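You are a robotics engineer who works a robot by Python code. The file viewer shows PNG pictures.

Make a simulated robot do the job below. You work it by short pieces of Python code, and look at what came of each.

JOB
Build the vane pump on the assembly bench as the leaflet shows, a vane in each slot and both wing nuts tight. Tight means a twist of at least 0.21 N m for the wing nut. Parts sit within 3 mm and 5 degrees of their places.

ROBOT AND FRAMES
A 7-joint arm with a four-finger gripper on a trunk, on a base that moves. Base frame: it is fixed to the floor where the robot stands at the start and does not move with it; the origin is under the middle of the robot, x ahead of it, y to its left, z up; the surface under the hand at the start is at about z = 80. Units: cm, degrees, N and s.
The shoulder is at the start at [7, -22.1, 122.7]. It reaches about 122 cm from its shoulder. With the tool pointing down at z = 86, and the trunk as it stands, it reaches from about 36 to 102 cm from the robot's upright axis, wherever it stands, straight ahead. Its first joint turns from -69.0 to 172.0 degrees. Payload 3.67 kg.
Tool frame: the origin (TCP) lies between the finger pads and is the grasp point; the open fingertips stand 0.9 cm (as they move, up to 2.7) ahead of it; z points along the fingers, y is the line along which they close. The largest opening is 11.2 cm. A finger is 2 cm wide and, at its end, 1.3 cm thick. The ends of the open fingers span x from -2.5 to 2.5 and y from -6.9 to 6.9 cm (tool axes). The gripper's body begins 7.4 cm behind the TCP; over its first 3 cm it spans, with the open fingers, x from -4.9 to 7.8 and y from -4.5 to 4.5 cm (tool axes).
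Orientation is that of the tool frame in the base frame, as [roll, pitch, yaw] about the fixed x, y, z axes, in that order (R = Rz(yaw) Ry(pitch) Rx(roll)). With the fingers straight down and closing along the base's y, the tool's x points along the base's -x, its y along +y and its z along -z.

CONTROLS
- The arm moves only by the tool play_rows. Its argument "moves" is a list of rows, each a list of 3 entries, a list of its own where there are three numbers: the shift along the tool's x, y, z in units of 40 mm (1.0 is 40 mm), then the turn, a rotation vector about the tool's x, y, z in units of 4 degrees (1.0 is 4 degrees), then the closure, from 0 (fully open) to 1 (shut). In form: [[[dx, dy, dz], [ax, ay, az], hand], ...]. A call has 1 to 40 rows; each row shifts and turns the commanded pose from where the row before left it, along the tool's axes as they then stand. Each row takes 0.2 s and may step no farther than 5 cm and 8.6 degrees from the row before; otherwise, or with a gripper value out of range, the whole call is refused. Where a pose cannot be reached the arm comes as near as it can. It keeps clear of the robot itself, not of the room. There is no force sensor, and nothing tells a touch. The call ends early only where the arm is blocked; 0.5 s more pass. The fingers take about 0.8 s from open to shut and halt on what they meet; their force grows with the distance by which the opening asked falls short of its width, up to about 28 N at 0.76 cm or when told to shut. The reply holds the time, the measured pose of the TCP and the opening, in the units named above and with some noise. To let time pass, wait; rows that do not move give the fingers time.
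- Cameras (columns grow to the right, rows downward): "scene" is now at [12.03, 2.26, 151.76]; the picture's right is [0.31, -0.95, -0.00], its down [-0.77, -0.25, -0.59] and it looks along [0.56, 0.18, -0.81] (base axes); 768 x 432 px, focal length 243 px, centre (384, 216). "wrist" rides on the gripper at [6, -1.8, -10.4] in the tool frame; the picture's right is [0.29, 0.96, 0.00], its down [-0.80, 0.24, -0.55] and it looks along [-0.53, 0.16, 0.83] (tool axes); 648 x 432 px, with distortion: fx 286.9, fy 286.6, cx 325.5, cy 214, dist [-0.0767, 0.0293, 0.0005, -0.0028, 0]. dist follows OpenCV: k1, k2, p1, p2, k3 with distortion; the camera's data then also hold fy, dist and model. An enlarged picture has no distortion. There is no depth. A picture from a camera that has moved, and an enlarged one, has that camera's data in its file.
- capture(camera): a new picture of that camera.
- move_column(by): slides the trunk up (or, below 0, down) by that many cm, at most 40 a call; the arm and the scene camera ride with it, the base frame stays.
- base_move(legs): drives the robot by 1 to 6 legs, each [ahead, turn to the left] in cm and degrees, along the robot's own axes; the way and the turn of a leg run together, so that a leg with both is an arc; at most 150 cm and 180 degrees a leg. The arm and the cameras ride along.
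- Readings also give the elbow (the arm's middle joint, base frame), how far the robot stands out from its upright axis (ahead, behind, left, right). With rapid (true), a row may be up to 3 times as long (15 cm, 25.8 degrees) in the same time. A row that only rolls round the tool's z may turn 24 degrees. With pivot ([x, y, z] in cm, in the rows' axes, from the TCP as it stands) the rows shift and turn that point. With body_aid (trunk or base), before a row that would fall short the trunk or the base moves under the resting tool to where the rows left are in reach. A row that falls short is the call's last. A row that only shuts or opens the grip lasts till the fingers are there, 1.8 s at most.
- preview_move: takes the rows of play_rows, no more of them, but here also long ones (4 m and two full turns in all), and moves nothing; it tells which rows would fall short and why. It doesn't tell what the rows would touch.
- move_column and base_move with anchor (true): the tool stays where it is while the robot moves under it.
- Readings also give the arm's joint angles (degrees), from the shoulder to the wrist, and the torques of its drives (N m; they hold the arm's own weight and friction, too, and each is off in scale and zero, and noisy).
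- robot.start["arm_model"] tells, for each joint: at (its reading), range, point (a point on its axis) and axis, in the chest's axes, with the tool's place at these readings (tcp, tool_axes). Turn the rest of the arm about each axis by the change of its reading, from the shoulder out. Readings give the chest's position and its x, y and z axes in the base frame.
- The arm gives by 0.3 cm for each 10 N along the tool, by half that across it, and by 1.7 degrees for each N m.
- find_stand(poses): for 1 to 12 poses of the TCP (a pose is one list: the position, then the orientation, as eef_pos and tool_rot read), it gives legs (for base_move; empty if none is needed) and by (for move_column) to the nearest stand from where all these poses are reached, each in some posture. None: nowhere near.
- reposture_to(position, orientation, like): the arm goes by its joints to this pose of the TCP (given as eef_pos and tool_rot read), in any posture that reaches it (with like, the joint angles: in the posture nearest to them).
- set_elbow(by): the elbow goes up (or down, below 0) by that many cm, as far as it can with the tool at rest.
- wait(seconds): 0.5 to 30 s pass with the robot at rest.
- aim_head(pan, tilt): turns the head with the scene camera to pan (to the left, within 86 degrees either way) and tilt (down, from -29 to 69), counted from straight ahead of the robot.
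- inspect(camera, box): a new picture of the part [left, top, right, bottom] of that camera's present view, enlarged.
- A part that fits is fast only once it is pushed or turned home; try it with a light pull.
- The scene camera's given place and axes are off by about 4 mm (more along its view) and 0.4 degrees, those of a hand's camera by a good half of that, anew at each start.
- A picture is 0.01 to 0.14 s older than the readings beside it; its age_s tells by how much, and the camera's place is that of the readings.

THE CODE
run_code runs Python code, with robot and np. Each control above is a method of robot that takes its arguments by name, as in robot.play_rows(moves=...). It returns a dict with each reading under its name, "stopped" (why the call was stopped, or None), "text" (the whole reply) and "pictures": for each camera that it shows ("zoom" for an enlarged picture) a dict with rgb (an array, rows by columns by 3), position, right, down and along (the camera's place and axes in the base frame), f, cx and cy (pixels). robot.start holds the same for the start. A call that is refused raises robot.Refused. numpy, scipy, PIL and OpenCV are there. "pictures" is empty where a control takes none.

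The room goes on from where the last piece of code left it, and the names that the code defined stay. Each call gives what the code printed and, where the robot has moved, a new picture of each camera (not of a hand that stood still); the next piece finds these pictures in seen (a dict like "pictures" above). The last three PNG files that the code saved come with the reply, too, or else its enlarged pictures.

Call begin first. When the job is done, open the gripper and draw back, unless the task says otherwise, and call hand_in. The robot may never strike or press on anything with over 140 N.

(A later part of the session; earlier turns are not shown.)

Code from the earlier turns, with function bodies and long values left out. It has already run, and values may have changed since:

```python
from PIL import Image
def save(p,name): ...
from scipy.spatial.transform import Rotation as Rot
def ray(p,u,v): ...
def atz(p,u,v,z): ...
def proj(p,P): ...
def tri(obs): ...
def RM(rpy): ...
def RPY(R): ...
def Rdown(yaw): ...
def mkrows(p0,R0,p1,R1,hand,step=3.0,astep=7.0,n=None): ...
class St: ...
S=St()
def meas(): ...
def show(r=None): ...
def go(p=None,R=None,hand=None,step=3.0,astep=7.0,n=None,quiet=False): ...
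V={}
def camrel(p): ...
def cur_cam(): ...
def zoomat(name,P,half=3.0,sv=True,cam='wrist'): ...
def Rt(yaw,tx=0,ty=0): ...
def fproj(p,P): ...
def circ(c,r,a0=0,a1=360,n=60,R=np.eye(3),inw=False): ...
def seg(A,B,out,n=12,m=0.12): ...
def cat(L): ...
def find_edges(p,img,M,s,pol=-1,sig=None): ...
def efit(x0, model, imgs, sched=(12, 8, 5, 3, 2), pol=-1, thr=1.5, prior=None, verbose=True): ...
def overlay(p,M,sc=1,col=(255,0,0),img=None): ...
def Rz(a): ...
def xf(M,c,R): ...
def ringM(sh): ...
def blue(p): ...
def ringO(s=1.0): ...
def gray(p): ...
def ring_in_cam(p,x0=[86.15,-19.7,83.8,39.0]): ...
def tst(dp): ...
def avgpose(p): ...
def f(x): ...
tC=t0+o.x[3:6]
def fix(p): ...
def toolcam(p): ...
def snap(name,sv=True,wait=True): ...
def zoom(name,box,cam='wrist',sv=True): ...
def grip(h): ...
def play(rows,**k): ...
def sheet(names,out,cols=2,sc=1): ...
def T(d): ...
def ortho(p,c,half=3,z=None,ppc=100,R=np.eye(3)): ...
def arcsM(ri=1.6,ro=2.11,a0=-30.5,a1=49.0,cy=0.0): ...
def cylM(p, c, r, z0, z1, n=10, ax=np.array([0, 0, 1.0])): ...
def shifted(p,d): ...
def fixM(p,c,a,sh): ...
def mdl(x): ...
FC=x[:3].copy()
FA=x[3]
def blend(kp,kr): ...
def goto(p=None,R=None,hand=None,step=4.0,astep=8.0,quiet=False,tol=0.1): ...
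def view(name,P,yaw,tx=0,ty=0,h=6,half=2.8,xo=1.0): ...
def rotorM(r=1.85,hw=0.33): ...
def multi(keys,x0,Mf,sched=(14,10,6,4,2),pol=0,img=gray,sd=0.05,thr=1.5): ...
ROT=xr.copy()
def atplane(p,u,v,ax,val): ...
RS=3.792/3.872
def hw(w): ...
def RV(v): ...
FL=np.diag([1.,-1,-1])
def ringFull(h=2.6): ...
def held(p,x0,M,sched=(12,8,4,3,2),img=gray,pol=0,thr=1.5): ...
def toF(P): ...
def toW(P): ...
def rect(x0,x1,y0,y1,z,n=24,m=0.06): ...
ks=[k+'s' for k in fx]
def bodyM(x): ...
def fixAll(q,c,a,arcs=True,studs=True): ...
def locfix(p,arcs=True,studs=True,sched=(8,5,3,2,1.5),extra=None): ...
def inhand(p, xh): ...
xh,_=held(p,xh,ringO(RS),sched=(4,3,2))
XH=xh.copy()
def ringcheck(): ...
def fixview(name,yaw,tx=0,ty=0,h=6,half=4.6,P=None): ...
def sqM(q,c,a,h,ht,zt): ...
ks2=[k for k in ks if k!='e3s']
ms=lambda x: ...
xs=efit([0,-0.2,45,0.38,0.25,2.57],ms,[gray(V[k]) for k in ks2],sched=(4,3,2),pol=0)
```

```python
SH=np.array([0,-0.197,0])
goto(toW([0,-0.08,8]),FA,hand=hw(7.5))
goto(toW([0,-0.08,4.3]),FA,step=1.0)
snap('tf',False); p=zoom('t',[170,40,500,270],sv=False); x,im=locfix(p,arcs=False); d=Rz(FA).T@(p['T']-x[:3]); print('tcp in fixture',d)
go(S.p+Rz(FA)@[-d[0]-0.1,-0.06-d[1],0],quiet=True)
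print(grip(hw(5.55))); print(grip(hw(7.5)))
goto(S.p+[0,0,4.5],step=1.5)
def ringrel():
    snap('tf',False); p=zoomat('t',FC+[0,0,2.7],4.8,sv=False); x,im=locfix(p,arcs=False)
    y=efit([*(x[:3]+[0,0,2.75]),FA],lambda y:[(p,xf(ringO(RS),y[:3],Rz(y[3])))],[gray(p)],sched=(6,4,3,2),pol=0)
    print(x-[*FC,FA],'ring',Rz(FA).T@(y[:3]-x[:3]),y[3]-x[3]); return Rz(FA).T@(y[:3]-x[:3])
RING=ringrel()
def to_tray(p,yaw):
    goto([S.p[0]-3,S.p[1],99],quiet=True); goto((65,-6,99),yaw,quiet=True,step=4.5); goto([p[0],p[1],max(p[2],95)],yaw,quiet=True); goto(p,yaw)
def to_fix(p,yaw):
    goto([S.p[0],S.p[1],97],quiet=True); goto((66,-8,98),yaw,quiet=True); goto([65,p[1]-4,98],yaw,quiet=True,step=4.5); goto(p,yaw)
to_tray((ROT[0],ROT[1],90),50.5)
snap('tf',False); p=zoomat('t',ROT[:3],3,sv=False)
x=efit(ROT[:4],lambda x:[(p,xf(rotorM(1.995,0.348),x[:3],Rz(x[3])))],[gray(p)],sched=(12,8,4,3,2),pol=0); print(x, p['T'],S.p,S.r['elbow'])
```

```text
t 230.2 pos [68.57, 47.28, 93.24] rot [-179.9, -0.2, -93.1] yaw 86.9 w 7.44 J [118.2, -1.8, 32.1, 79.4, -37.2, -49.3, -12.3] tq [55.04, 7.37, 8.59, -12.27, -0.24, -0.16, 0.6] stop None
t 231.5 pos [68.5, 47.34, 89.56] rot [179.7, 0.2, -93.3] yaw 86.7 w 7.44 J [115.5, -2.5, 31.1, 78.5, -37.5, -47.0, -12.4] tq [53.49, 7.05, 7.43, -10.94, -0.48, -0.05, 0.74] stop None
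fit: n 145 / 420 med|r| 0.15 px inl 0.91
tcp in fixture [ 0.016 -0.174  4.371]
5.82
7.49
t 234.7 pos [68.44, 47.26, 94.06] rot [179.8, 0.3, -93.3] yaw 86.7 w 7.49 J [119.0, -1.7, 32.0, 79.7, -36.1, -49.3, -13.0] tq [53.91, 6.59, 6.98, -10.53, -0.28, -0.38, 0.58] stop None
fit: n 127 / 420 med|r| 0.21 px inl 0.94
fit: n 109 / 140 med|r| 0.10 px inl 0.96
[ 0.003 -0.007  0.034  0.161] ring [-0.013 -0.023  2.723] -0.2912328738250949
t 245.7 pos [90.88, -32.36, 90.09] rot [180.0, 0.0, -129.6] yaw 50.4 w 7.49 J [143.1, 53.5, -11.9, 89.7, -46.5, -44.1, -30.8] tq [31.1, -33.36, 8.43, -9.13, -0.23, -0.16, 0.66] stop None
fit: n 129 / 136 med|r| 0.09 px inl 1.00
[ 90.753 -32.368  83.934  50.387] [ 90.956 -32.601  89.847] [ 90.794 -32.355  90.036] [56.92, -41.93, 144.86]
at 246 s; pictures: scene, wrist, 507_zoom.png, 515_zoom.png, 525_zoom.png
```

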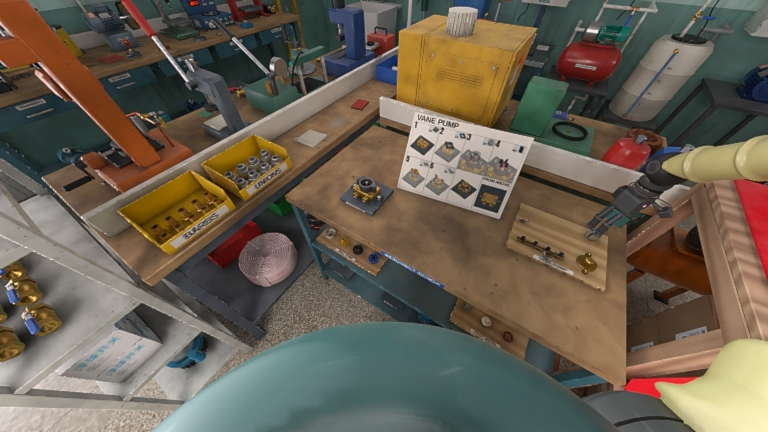

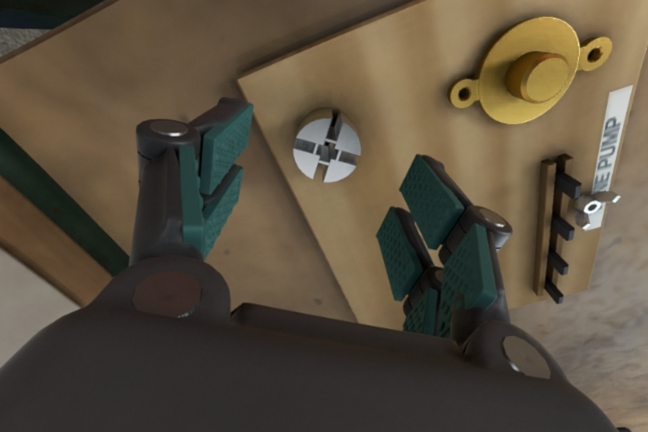

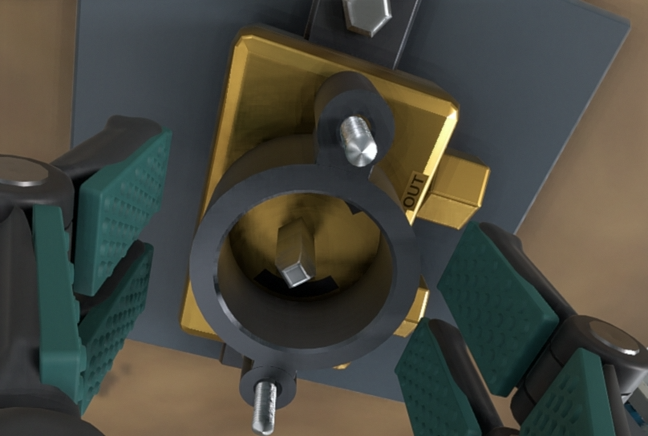

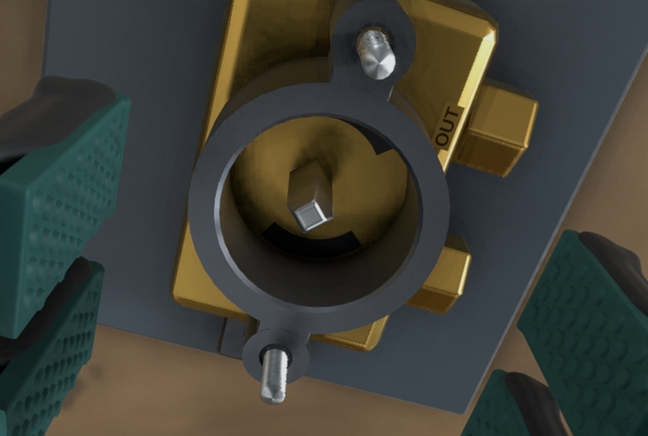

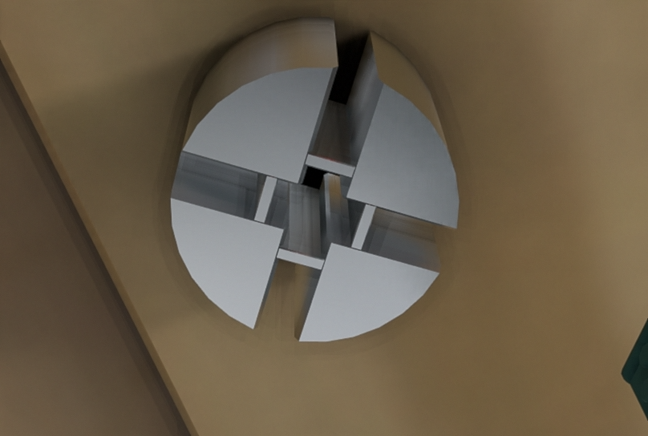

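```python
RM_=rotorM(1.995,0.348)
goto((90.75,-32.36,85.85),50.45,hand=hw(5.2),step=1.2)
for it in range(3):
    snap('tf',False); p=zoom('t',[235,85,415,215],sv=False)
    x=efit(ROT[:4],lambda x:[(p,xf(RM_,x[:3],Rz(x[3])))],[gray(p)],sched=(12,8,4,3,2),pol=0)
    d=p['RT'].T@(x[:3]-p['T']); print('rotor in tool',d,x)
    e=d-[0.03,0.05,1.97]
    if np.abs(e).max()<0.09: break
    go(S.p+p['RT']@e,quiet=True)
print(grip(hw(4.2))); print(grip(1.0))
goto(S.p+[0,0,4],step=1.0)
snap('tf',False); p=zoom('t',[235,85,415,215],sv=False)
XH,im=held(p,[0.03,0.05,1.97,0,0,0],RM_); print(XH); Image.fromarray(im).save('s1.png')
```

```text
t 248.4 pos [90.63, -32.75, 85.49] rot [180.0, 0.0, -129.3] yaw 50.7 w 5.14 J [137.7, 54.8, -9.4, 88.3, -47.5, -41.3, -30.7] tq [31.66, -32.92, 7.93, -9.4, -0.37, -0.03, 0.64] stop None
fit: n 111 / 136 med|r| 0.10 px inl 1.00
rotor in tool [-0.146  0.215  1.716] [ 90.66  -32.317  83.806  50.495]
fit: n 120 / 136 med|r| 0.10 px inl 1.00
rotor in tool [-0.034  0.05   1.864] [ 90.695 -32.295  83.782  50.517]
fit: n 125 / 136 med|r| 0.12 px inl 1.00
rotor in tool [0.033 0.013 2.001] [ 90.7   -32.367  83.885  50.47 ]
4.15
3.9
t 255.4 pos [90.73, -32.29, 90.02] rot [-179.8, -0.2, -129.4] yaw 50.6 w 3.9 J [143.2, 53.1, -12.2, 90.0, -46.5, -43.8, -30.8] tq [31.64, -34.45, 9.72, -10.27, -0.29, -0.31, 0.43] stop None
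fit: n 122 / 136 med|r| 0.09 px inl 1.00
[0.09  0.045 2.037 0.429 0.019 0.39 ]
at 256 s; pictures: scene, wrist, s1.png
```

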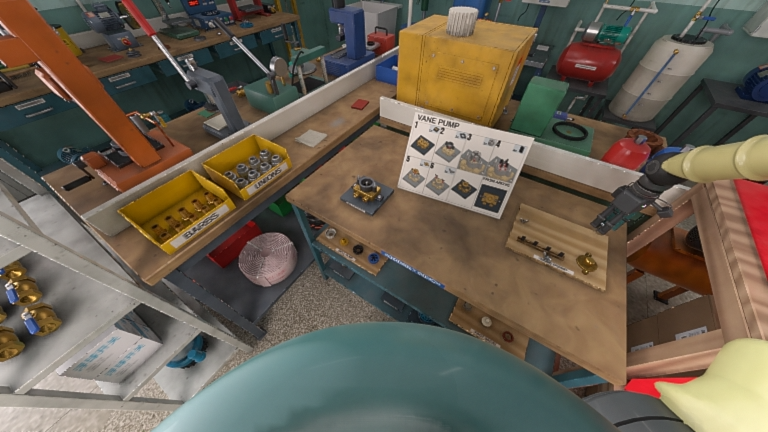

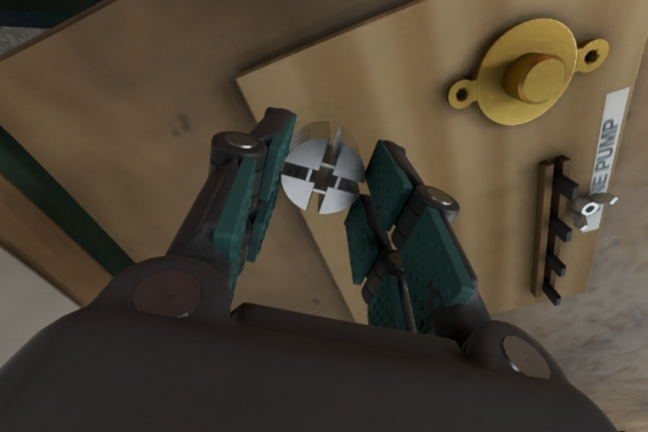

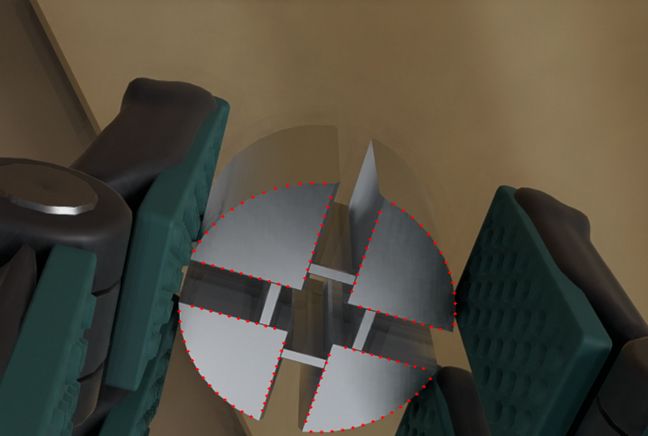

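```python
def ringX(p,c,a):
    return xf(cat([ringO(RS),circ((0,0,0),2.35,n=50,inw=True)]),c+Rz(a)@RING,Rz(a-0.29))
RING=np.array([-0.013,-0.023,2.74])
def relpose(p,M,XH,extra=ringX,sched=(6,4,3,2),ph=None,**k):
    x,im=locfix(p,arcs=False,extra=extra)
    xh,_=held(ph or p,XH,M,sched=sched,**k); c,R=inhand(p,xh)
    im=overlay(toolcam(p),xf(M,xh[:3],RV(xh[3:6])@FL),img=im)
    Ra=Rz(x[3]); return Ra.T@(c-x[:3]),Ra.T@R,xh,im
def rotcheck():
    snap('tf',False); p=zoom('t',[190,20,490,220],sv=False)
    c,R,xh,im=relpose(p,RM_,XH)
    b=c+R@[0,0,-2.6]-SH; rv=Rot.from_matrix(R@Rz(180)).as_rotvec(degrees=True)
    print('cmd',S.p,'T',p['T'],'rotor bottom rel shaft',b,'rv',rv,'slip',xh-XH,'tq',S.r['joint torques'])
    Image.fromarray(im).save('s1.png')
    return b,rv,xh-XH
to_fix(toW(SH+[0.09,-0.045,9.2]),FA)
b,rv,sl=rotcheck()
```

```text
t 267.0 pos [68.81, 47.61, 94.55] rot [-179.9, 0.1, -93.3] yaw 86.7 w 3.9 J [118.6, -1.4, 33.1, 78.9, -37.6, -50.4, -12.1] tq [55.82, 6.52, 8.35, -11.46, -0.35, -0.2, 0.64] stop None
fit: n 201 / 610 med|r| 0.16 px inl 0.96
fit: n 125 / 136 med|r| 0.13 px inl 0.98
cmd [68.736 47.526 94.454] T [68.74  47.701 94.479] rotor bottom rel shaft [ 0.23  -0.084  4.595] rv [-0.436  0.482 -0.488] slip [ 0.019 -0.009 -0.022 -0.104  0.521 -0.042] tq [55.09, 8.19, 7.8, -10.63, -0.26, -0.05, 0.82]
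at 267 s; pictures: scene, wrist, s1.png
```

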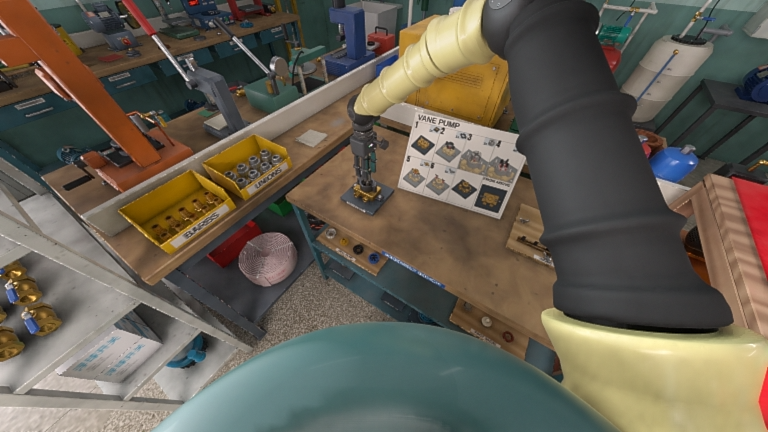

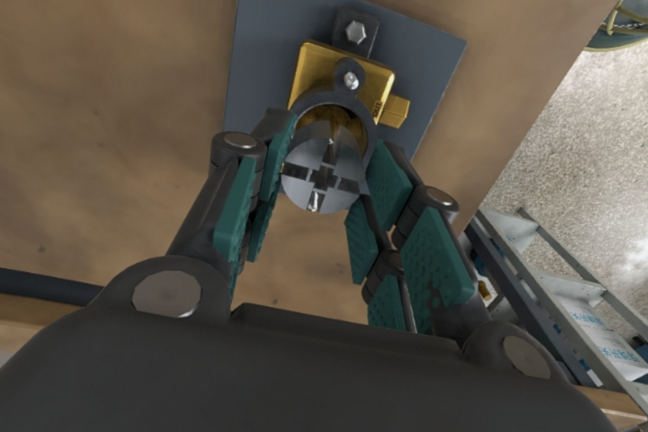

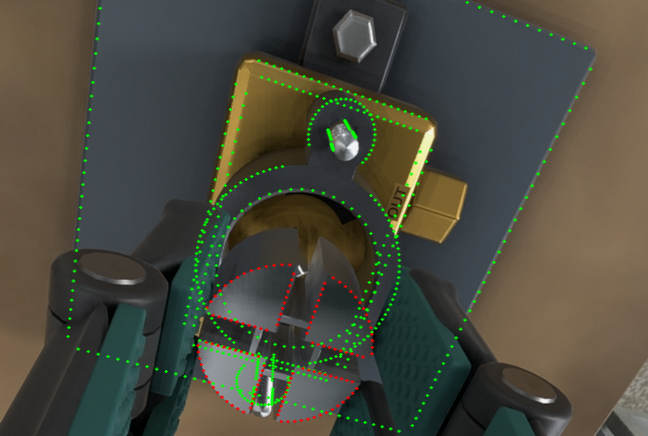

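```python
def corr(b,rv,ztarget,gain=1.0,rg=0.0,step=0.4):
    dp=Rz(FA)@np.array([-b[0]*gain,-b[1]*gain,ztarget-b[2]])
    Rn=RV(Rz(FA)@(-np.array(rv)*rg))@S.R
    go(S.p+dp,Rn,step=step,quiet=True)
corr(b,rv,3.2,1.0,0.7)
b,rv,sl=rotcheck()
for it in range(4):
    if np.hypot(*b[:2])<0.05: break
    corr(b,rv,3.1,0.8); b,rv,sl=rotcheck()
```

```text
fit: n 180 / 610 med|r| 0.15 px inl 0.97
fit: n 115 / 136 med|r| 0.11 px inl 0.98
cmd [68.639 47.301 93.059] T [68.595 47.511 92.868] rotor bottom rel shaft [0.062 0.027 3.062] rv [-0.153 -0.021  0.024] slip [ 0.014 -0.009 -0.015 -0.081  0.466 -0.043] tq [55.81, 7.24, 8.5, -12.56, -0.35, -0.14, 0.65]
fit: n 170 / 610 med|r| 0.12 px inl 0.96
fit: n 125 / 136 med|r| 0.13 px inl 0.98
cmd [68.658 47.251 93.097] T [68.63  47.411 92.963] rotor bottom rel shaft [0.035 0.027 3.108] rv [-0.134 -0.023  0.021] slip [ 0.015 -0.009 -0.015 -0.099  0.468 -0.045] tq [55.92, 7.6, 7.81, -10.78, -0.31, -0.25, 0.59]
at 270 s; pictures: scene, wrist, s1.png
```

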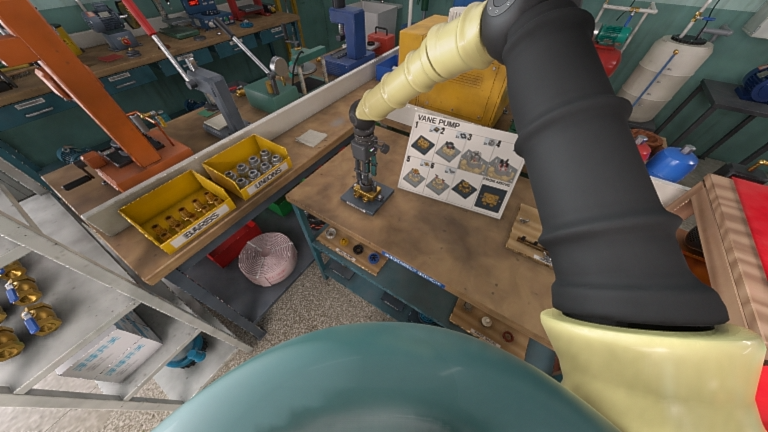

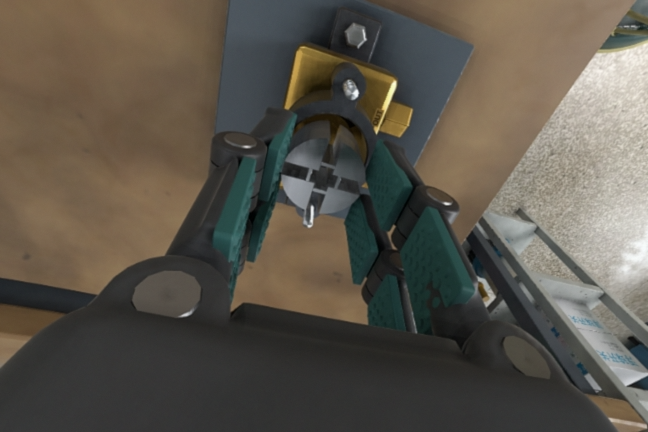

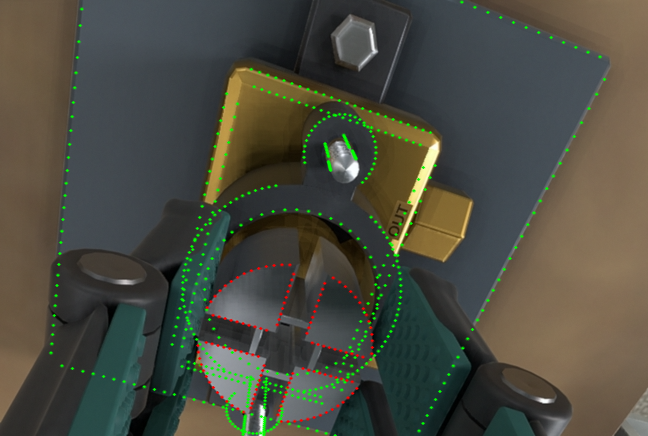

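```python
XH=XH+sl
for zt in [2.65,2.25,1.8,1.05]:
    z0=b[2]; corr(b,rv,zt,0.5,step=0.2); b,rv,sl=rotcheck()
    if b[2]-zt>0.2 or np.abs(sl[:3]).max()>0.08 or np.abs(sl[3:]).max()>1.5: print('check'); break
```

```text
fit: n 190 / 610 med|r| 0.21 px inl 0.95
fit: n 118 / 136 med|r| 0.11 px inl 1.00
cmd [68.67  47.232 92.639] T [68.688 47.261 92.578] rotor bottom rel shaft [-0.099 -0.016  2.689] rv [-0.174 -0.171 -0.057] slip [-0.001  0.001  0.005  0.115 -0.161  0.022] tq [55.44, 7.06, 8.49, -11.46, -0.12, -0.2, 0.6]
fit: n 155 / 610 med|r| 0.34 px inl 0.94
fit: n 120 / 136 med|r| 0.12 px inl 0.98
cmd [68.665 47.283 92.2  ] T [68.657 47.444 92.105] rotor bottom rel shaft [-0.003 -0.012  2.188] rv [ 0.041 -0.062  0.29 ] slip [-0.002  0.     0.003 -0.139 -0.018 -0.022] tq [56.0, 7.54, 9.17, -12.18, -0.24, -0.18, 0.57]
fit: n 198 / 610 med|r| 0.22 px inl 0.96
fit: n 123 / 136 med|r| 0.10 px inl 1.00
cmd [68.659 47.284 91.813] T [68.743 47.488 91.798] rotor bottom rel shaft [ 0.015 -0.042  1.887] rv [ 0.05   0.531 -0.142] slip [-0.012  0.001  0.014 -0.051  0.506  0.   ] tq [55.62, 6.29, 8.97, -12.6, -0.27, 0.11, 0.6]
fit: n 197 / 610 med|r| 0.17 px inl 0.93
fit: n 119 / 136 med|r| 0.10 px inl 0.99
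cmd [68.638 47.278 90.975] T [68.658 47.431 90.836] rotor bottom rel shaft [-0.056 -0.011  1.055] rv [-0.092  0.359  0.06 ] slip [-0.012 -0.     0.01  -0.011  0.432 -0.027] tq [54.62, 6.49, 8.08, -10.72, -0.12, -0.47, 0.68]
at 276 s; pictures: scene, wrist, s1.png
```

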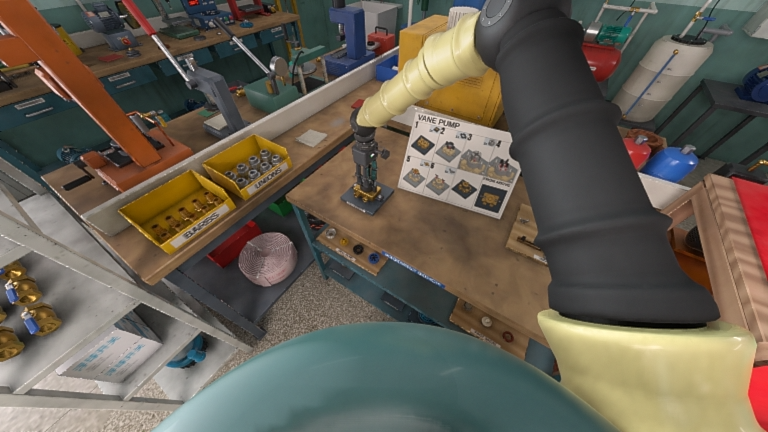

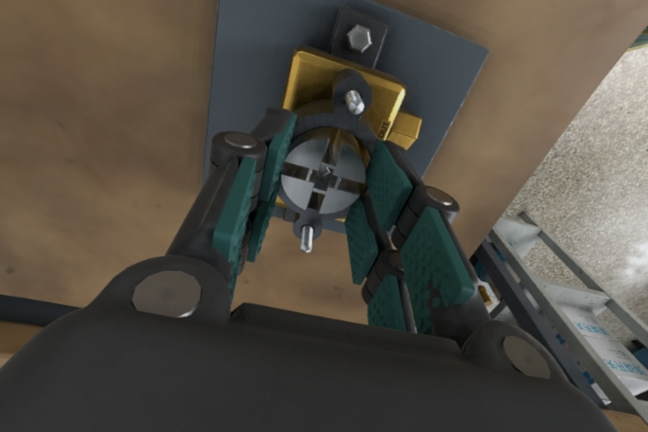

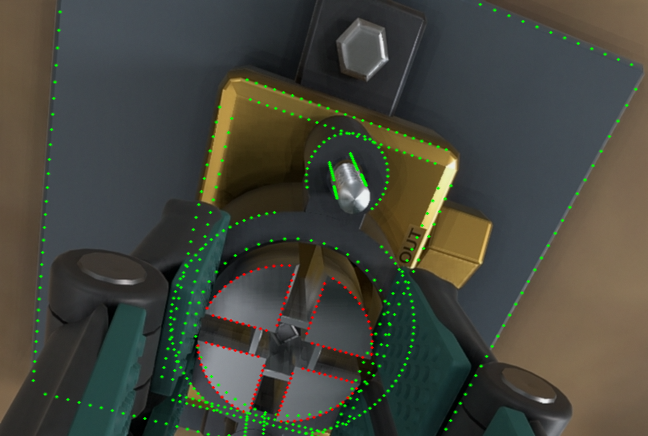

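```python
go(S.p+[0,0.03,-0.12],quiet=True)
print(grip(hw(4.8)))
goto(S.p+[0,0,3.5],step=1.0); grip(hw(8))
def rotrel(name='t'):
    snap('tf',False); p=zoomat(name,FC+[0,0,2.7],4.6,sv=False); x,im=locfix(p,arcs=False,extra=ringX)
    best=None
    y=efit([*(x[:3]+Rz(FA)@SH+[0,0,2.6]),FA],lambda y:[(p,xf(RM_,y[:3],Rz(y[3])))],[gray(p)],sched=(10,6,4,3,2),pol=0)
    print(x-[*FC,FA],'rotor',Rz(FA).T@(y[:3]-x[:3]),y[3]-x[3])
    V[name+'s']=shifted(p,FC-x[:3])
    return Rz(FA).T@(y[:3]-x[:3]),y[3]-x[3],overlay(p,xf(RM_,y[:3],Rz(y[3])))
rr=rotrel(); Image.fromarray(rr[2]).save('s1.png')
```

```text
4.82
t 278.6 pos [68.75, 47.39, 94.33] rot [179.8, 0.5, -92.8] yaw 87.2 w 4.82 J [118.8, -1.3, 32.7, 79.6, -36.9, -49.5, -13.0] tq [52.09, 6.54, 9.33, -10.99, -0.18, -0.42, 0.63] stop None
fit: n 265 / 610 med|r| 0.12 px inl 0.94
fit: n 117 / 136 med|r| 0.12 px inl 0.98
[-0.014 -0.028  0.056  0.21 ] rotor [-0.022 -0.222  2.669] -0.35478376478044993
at 280 s; pictures: scene, wrist, s1.png
```

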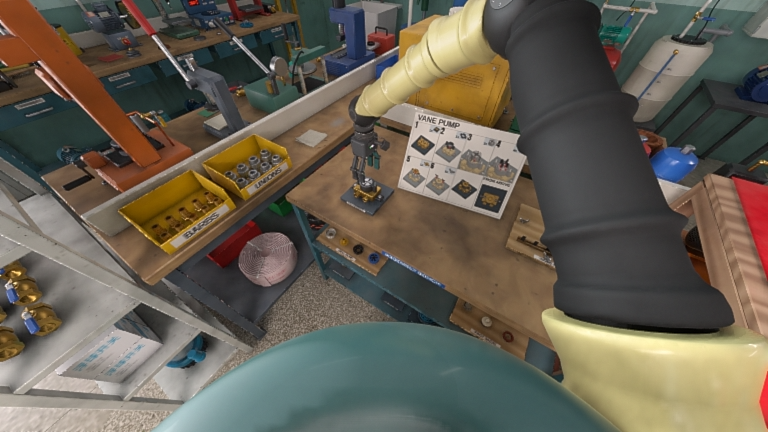

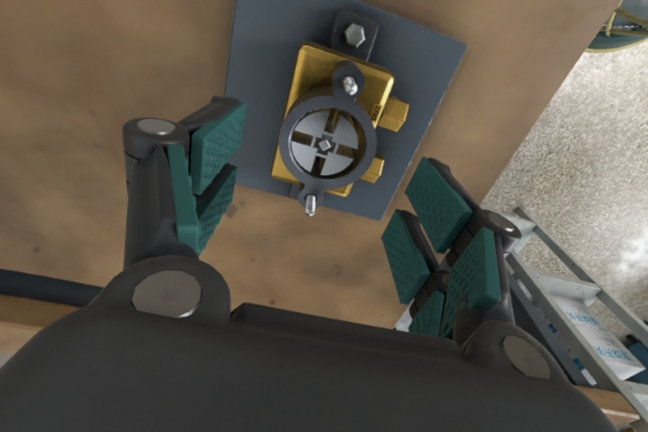

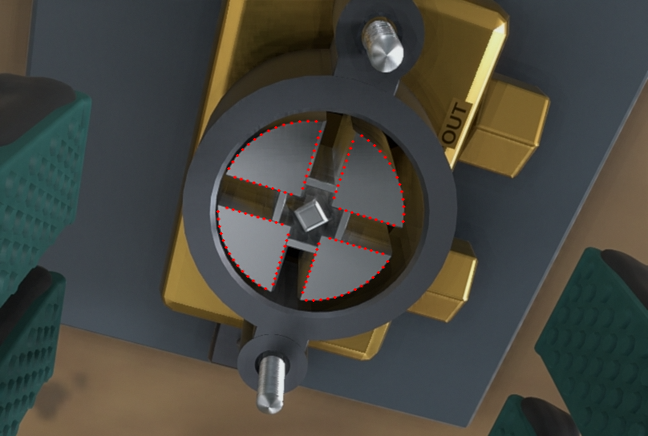

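```python
R=Rt(FA,0,22); cam=toW(SH+[0,0,2.7])+[0,0,17]
goto(cam-R@tC,R); rr=rotrel('k4'); zoomat('k5',toW(SH+[0,0,2.7]),2.5)
goto(S.p+[0,0,3],FA)
VP=[np.array([76.55,-11.38,83.85]),np.array([76.41,-15.38,83.85]),np.array([76.24,-19.36,83.85]),np.array([76.09,-23.32,83.85])]
to_tray(VP[0]+[0,0,7],87.8)
view('w1',VP[0],87.8,0,0,4.5,1.6); view('w2',VP[0],40,0,-15,6,1.6); view('w3',VP[0],0,0,-22,7,1.6); view('w4',VP[0],60,0,22,6,1.6)
sheet([np.clip((V[k]['rgb']/255.)**0.6*300,0,255) for k in ['w1','w2','w3','w4']],'s1.png')
```

```text
t 281.9 pos [67.23, 49.18, 93.13] rot [-179.8, -22.1, -92.9] yaw 87.1 w 8.01 J [112.1, -12.4, 29.7, 62.4, -35.0, -76.0, -13.7] tq [55.03, 9.05, 5.62, -12.5, -0.38, -1.04, 0.66] stop None
fit: n 253 / 610 med|r| 0.13 px inl 0.95
fit: n 127 / 136 med|r| 0.10 px inl 1.00
[-0.039 -0.047 -0.046  0.33 ] rotor [-0.03  -0.22   2.657] -0.3732537319094291
t 284.1 pos [67.11, 49.04, 96.11] rot [179.7, 0.0, -93.3] yaw 86.7 w 8.01 J [119.9, -2.9, 33.6, 78.7, -35.7, -51.5, -11.7] tq [53.68, 9.06, 6.94, -11.74, -0.24, -0.26, 0.8] stop None
t 291.7 pos [76.62, -11.6, 90.89] rot [179.9, 0.0, -91.8] yaw 88.2 w 7.98 J [143.4, 41.6, -4.2, 114.5, -59.6, -34.5, -34.8] tq [33.92, -24.08, 7.35, -6.76, -0.21, -0.09, 0.63] stop None
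at 301 s; pictures: scene, wrist, k5.png, s1.png
```

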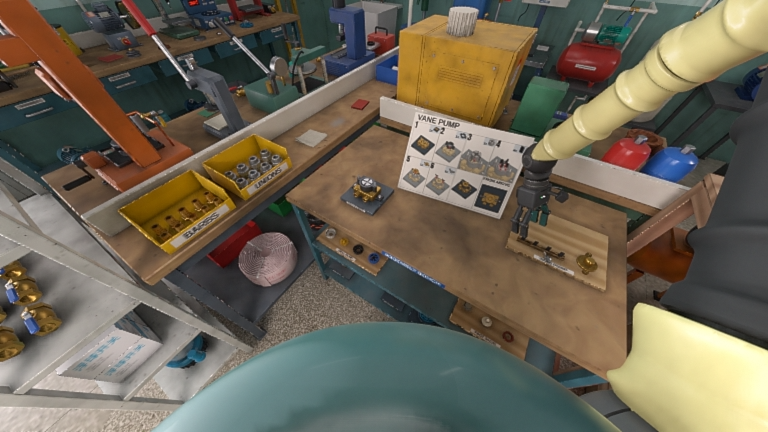

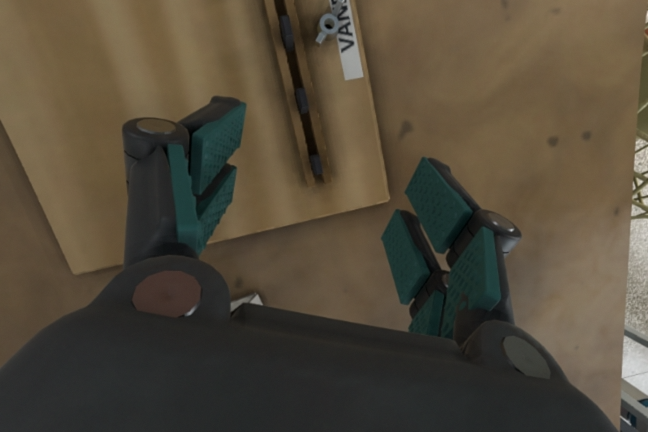

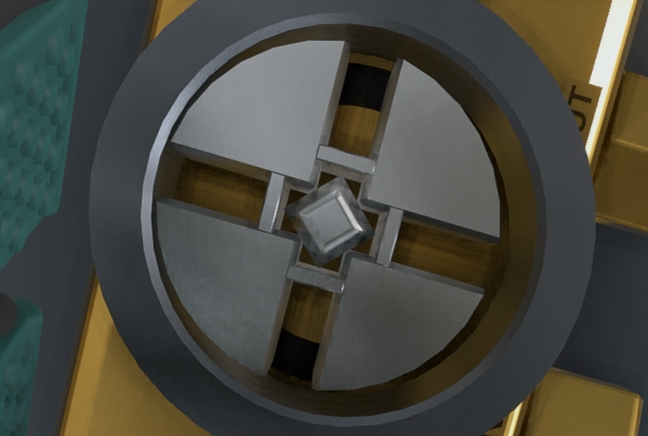

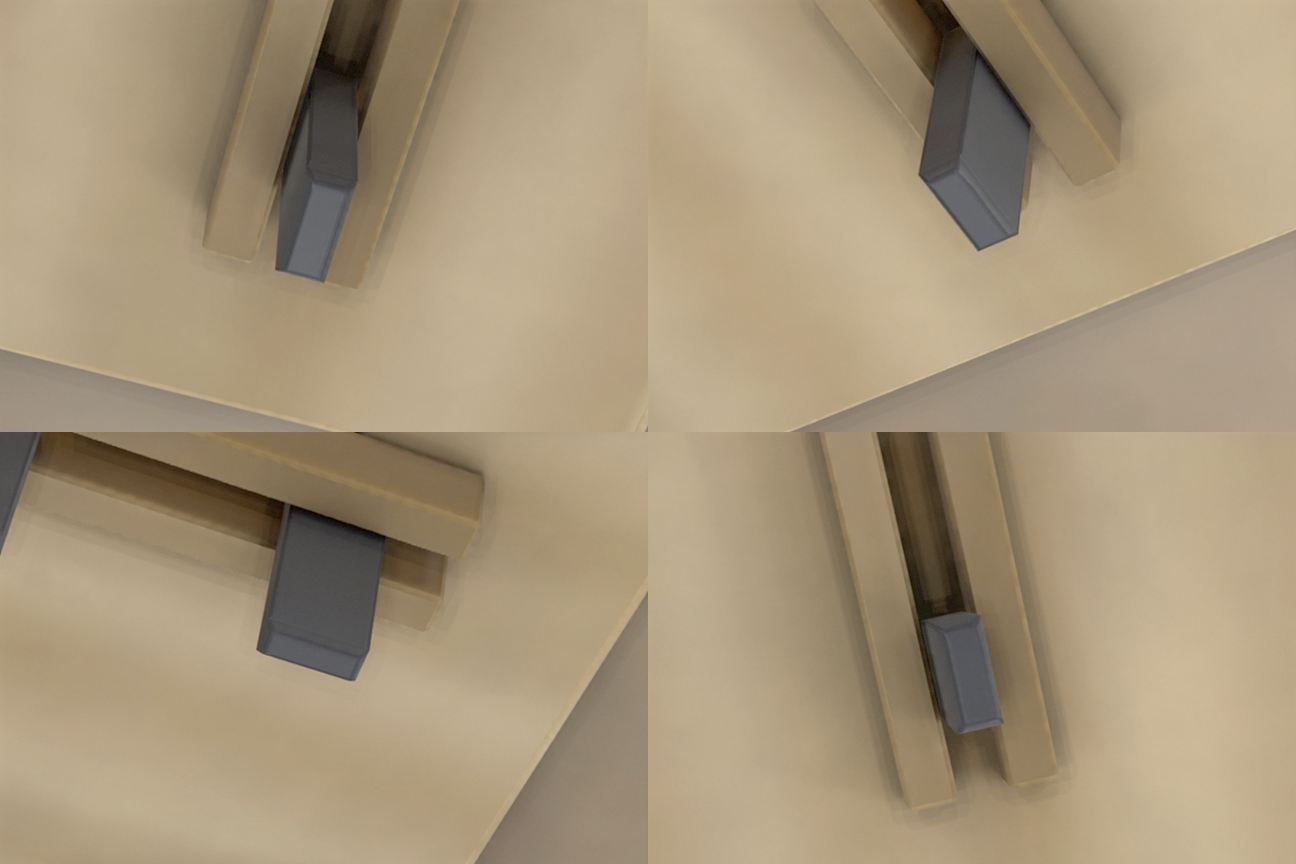

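```python
from scipy.spatial import ConvexHull
def vaneV(w=1.15,t=0.48,H=2.58,c=0.09,cz=0.12):
    return np.array([(sx*w/2,sy*yy,z) for sx in (1,-1) for sy in (1,-1) for yy,z in ((t/2-c,0),(t/2,-cz),(t/2,-H+cz),(t/2-c,-H))])
def hullidx(q,P,dens=16,keep=None):
    u=fproj(q,P); h=ConvexHull(u).vertices; I=[]
    for a,b in zip(h,np.roll(h,-1)):
        L=np.linalg.norm(u[a]-u[b]); n=int(L/5)
        if n<1: continue
        for s in (np.arange(n)+1)/(n+1):
            if keep is None or keep(P[a]*(1-s)+P[b]*s): I.append((a,b,s))
    return np.array(I)
def hullM(q,P,I):
    a=P[I[:,0].astype(int)]; b=P[I[:,1].astype(int)]; s=I[:,2:3]
    X=a*(1-s)+b*s; t=b-a; t/=np.linalg.norm(t,axis=1)[:,None]
    o=np.cross(t,X-q['position']); o/=np.linalg.norm(o,axis=1)[:,None]; o*=np.sign(((X-P.mean(0))*o).sum(1))[:,None]
    return X,t,o
def red(p): return np.asarray(p['rgb']).astype(float)[...,0]
c,res=T(dict(w1=(318,231),w2=(318,212),w3=(308,230),w4=(321,238))); print(c,res)
wk=['w1','w2','w3','w4']
x0=np.array([*c,87.8,1.15,0.48,0.09,0.12])
for rep in range(2):
    I={k:hullidx(V[k],vaneV(x0[4],x0[5],2.58,x0[6],x0[7])@Rz(x0[3]).T+x0[:3],keep=lambda X:X[2]>82.6) for k in wk}
    def Mf(q,x):
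        k=[k for k in wk if V[k]['rgb'] is q['rgb']][0]
        return hullM(q,vaneV(x[4],x[5],2.58,x[6],x[7])@Rz(x[3]).T+x[:3],I[k])
    x0,M=multi(wk,x0,Mf,sched=(10,6,4,2),pol=1,img=red,thr=1.0)
sheet([overlay(*m) for m in M],'s1.png')
```

```text
[ 76.563 -11.335  83.964] [0.008, 0.045, 0.086, 0.108]
fit: n 186 / 208 med|r| 0.08 px inl 0.98
[ 76.592 -11.261  83.714  87.818   1.133   0.504   0.002   0.021] shifts 0.13584031292938123
fit: n 157 / 198 med|r| 0.09 px inl 0.98
[ 76.608 -11.316  83.781  87.784   1.136   0.496  -0.     -0.684] shifts 0.08614771314321568
at 301 s; pictures: s1.png
```

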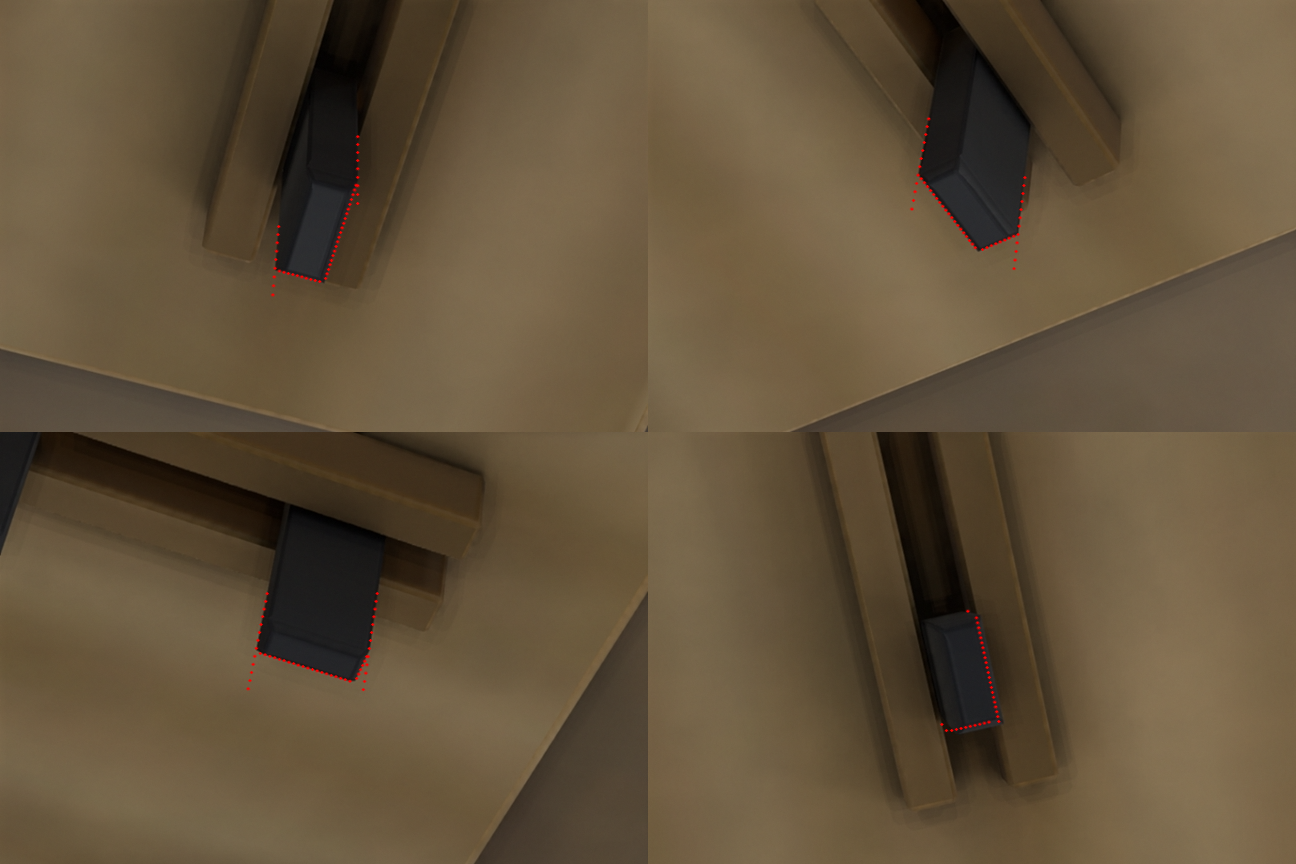

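```python
def vaneV(w=1.14,t=0.50,H=2.6,c=0.085,cz=0.15):
    return np.array([(sx*xx,sy*yy,z) for sx in (1,-1) for sy in (1,-1) for xx,yy,z in ((w/2-c,t/2-c,0),(w/2,t/2,-cz),(w/2,t/2,-H+cz),(w/2-c,t/2-c,-H))])
VV=vaneV()
def vanefit(p,c0,a=87.8,zmin=82.5,sched=(14,10,6,4,2),zsd=0.06):
    x=np.array([*c0],float)
    I=hullidx(p,VV@Rz(a).T+x,keep=lambda X:X[2]>zmin)
    x=efit(x,lambda x:[(p,hullM(p,VV@Rz(a).T+x,I))],[red(p)],sched=sched,pol=1,thr=1.0,prior=lambda x:[(x[2]-c0[2])/zsd*0.5])
    return x,overlay(p,hullM(p,VV@Rz(a).T+x,I))
def bright(a): return np.clip((np.asarray(a)/255.)**0.6*300,0,255).astype(np.uint8)
VP[0]=np.array([76.6,-11.33,83.92])
G=np.array([1.9,0.05,1.95])
R=Rdown(87.8)
goto(VP[0]-R@G+[0,0,2.0],R,hand=hw(2.6))
snap('tf',False); p=zoomat('t',VP[0],1.8,sv=False)
x,im=vanefit(p,VP[0]); print(x,'in tool',p['RT'].T@(x-p['T']))
Image.fromarray(bright(im)).save('s1.png')
```

```text
t 302.3 pos [76.66, -9.33, 87.75] rot [179.9, -0.2, -92.2] yaw 87.8 w 2.61 J [138.0, 37.2, -3.4, 113.3, -57.0, -29.5, -33.8] tq [36.64, -20.62, 7.27, -7.08, -0.33, 0.0, 0.74] stop None
fit: n 30 / 53 med|r| 0.12 px inl 0.90
[ 76.563 -11.494  84.314] in tool [2.099 0.051 3.489]
at 303 s; pictures: scene, wrist, s1.png
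```

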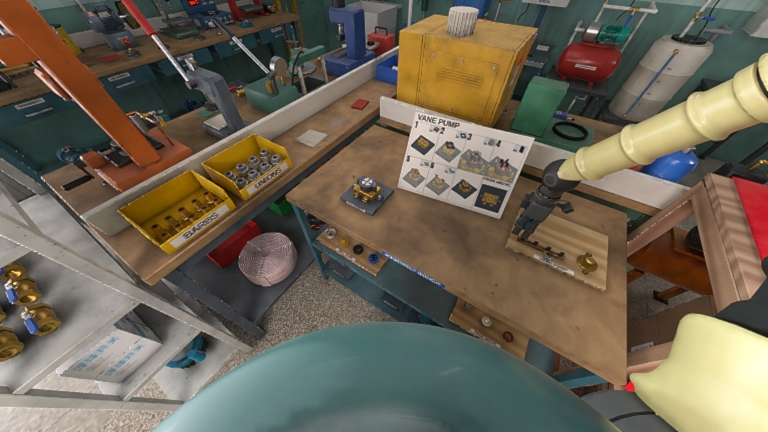

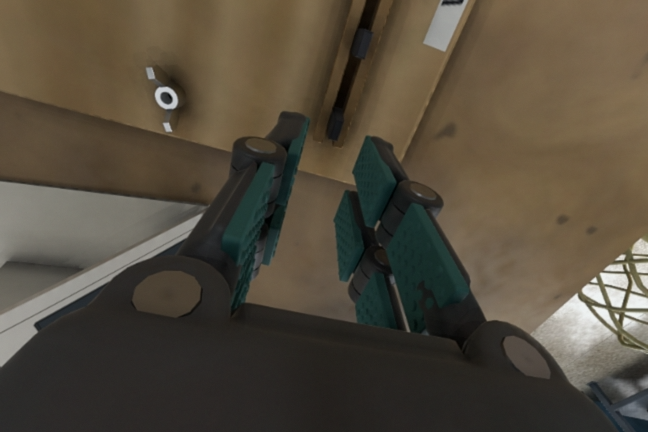

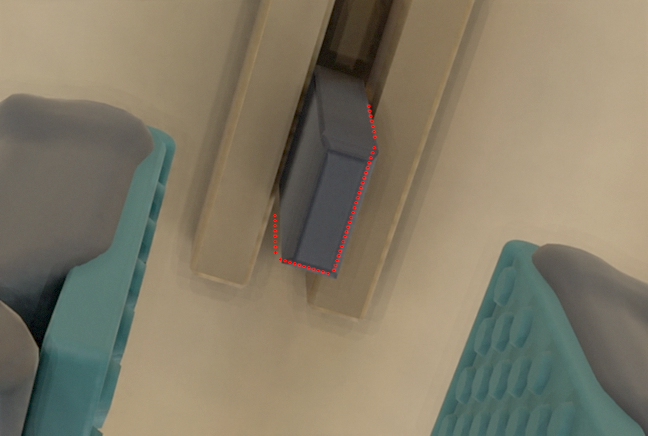

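```python
def vanefit(p,c0,a=87.8,zmin=82.5,sched=(14,10,6,4,2)):
    x=np.array(c0[:2],float)
    for rep in range(2):
        P=lambda x:VV@Rz(a).T+[x[0],x[1],c0[2]]
        I=hullidx(p,P(x),keep=lambda X:X[2]>zmin)
        x=efit(x,lambda x:[(p,hullM(p,P(x),I))],[np.log(red(p)+10)*40],sched=sched if rep==0 else (4,2),pol=1,thr=1.0,verbose=rep==1)
    return np.array([x[0],x[1],c0[2]]),overlay(p,hullM(p,P(x),I))
x,im0=vanefit(p,VP[0]); d=p['RT'].T@(x-p['T']); print(x,'in tool',d)
go(S.p+p['RT']@(d-G),hand=hw(1.7),step=0.6)
snap('tf',False); p=zoomat('t',VP[0],1.8,sv=False)
x,im=vanefit(p,VP[0]); d=p['RT'].T@(x-p['T']); print(x,'in tool',d)
sheet([bright(im0),bright(im)],'s1.png')
zoomat('sc',VP[0],4,cam='scene')
```

```text
fit: n 29 / 53 med|r| 0.13 px inl 1.00
[ 76.515 -11.369  83.92 ] in tool [1.973 0.103 3.882]
t 303.9 pos [76.69, -9.59, 85.91] rot [179.9, -0.3, -92.3] yaw 87.7 w 1.73 J [135.7, 36.8, -3.4, 112.7, -57.5, -27.7, -33.2] tq [37.49, -18.07, 6.42, -6.29, -0.37, -0.18, 0.53] stop None
fit: n 32 / 54 med|r| 0.12 px inl 1.00
[ 76.489 -11.349  83.92 ] in tool [1.867 0.07  2.014]
at 304 s; pictures: scene, wrist, s1.png, sc.png
```

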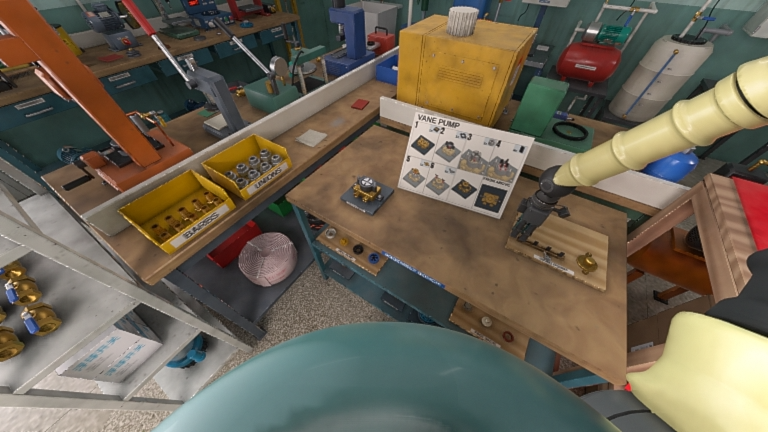

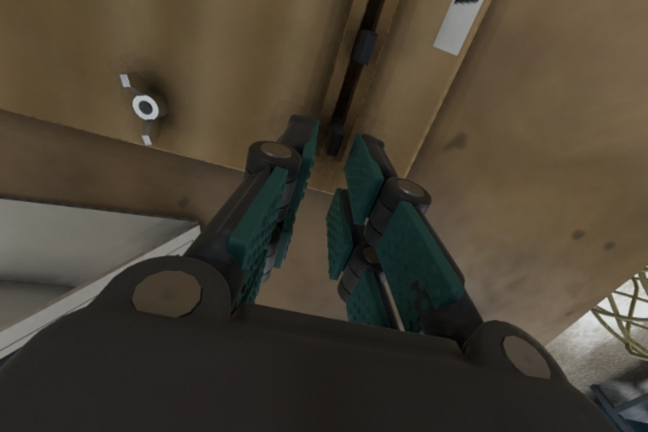

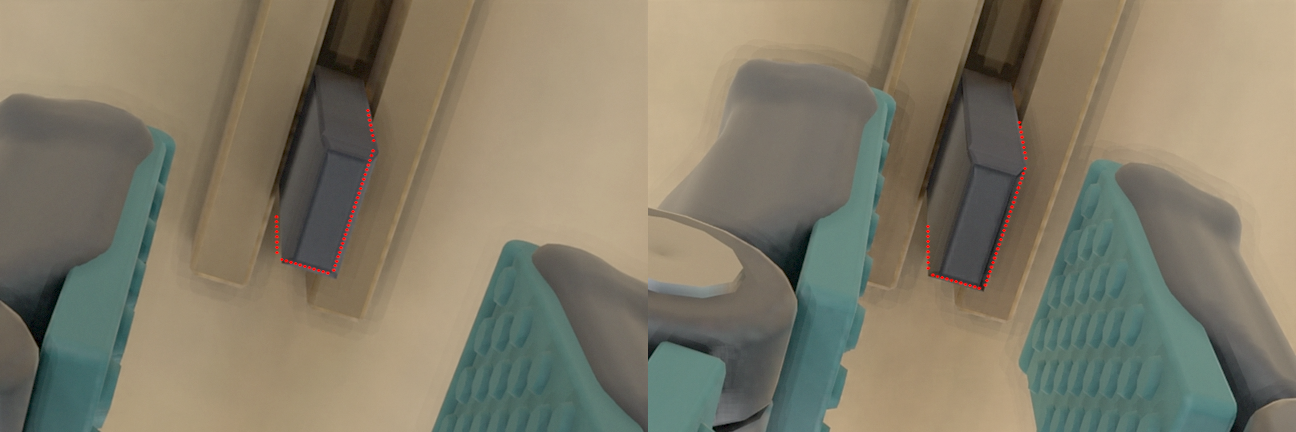

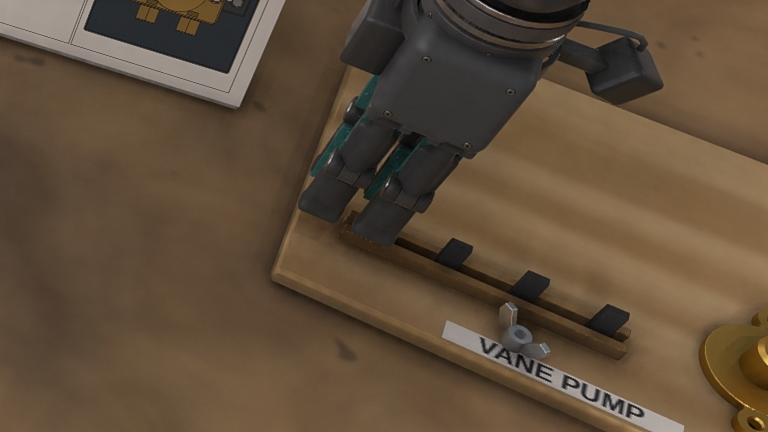

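```python
VB=[300,95,372,167]
pre=zoom('vpre',[282,98,390,170],sv=False)
print(grip(hw(0.9))); print(grip(1.0))
snap('tf',False); p1=zoom('vg',[282,98,390,170],sv=False)
go(S.p+[0,0,1.5],step=0.4,quiet=True); go(S.p+[0,0,3],step=1.5)
snap('tf',False); p2=zoom('vl',[282,98,390,170],sv=False)
q=toolcam(p2); P=VV@FL.T+d
im=overlay(q,hullM(q,P,hullidx(q,P)),img=bright(p2['rgb']))
sheet([bright(pre['rgb']),bright(p1['rgb']),bright(p2['rgb']),im],'s1.png')
zoomat('sc',S.p+[0,-2,-3],3,cam='scene')
```

```text
0.85
0.51
t 308.1 pos [76.79, -9.57, 90.3] rot [180.0, 0.0, -92.2] yaw 87.8 w 0.51 J [141.1, 37.6, -4.0, 113.9, -55.4, -31.6, -35.4] tq [34.87, -20.45, 8.23, -6.7, -0.3, -0.36, 0.66] stop None
at 309 s; pictures: scene, wrist, s1.png, sc.png
```

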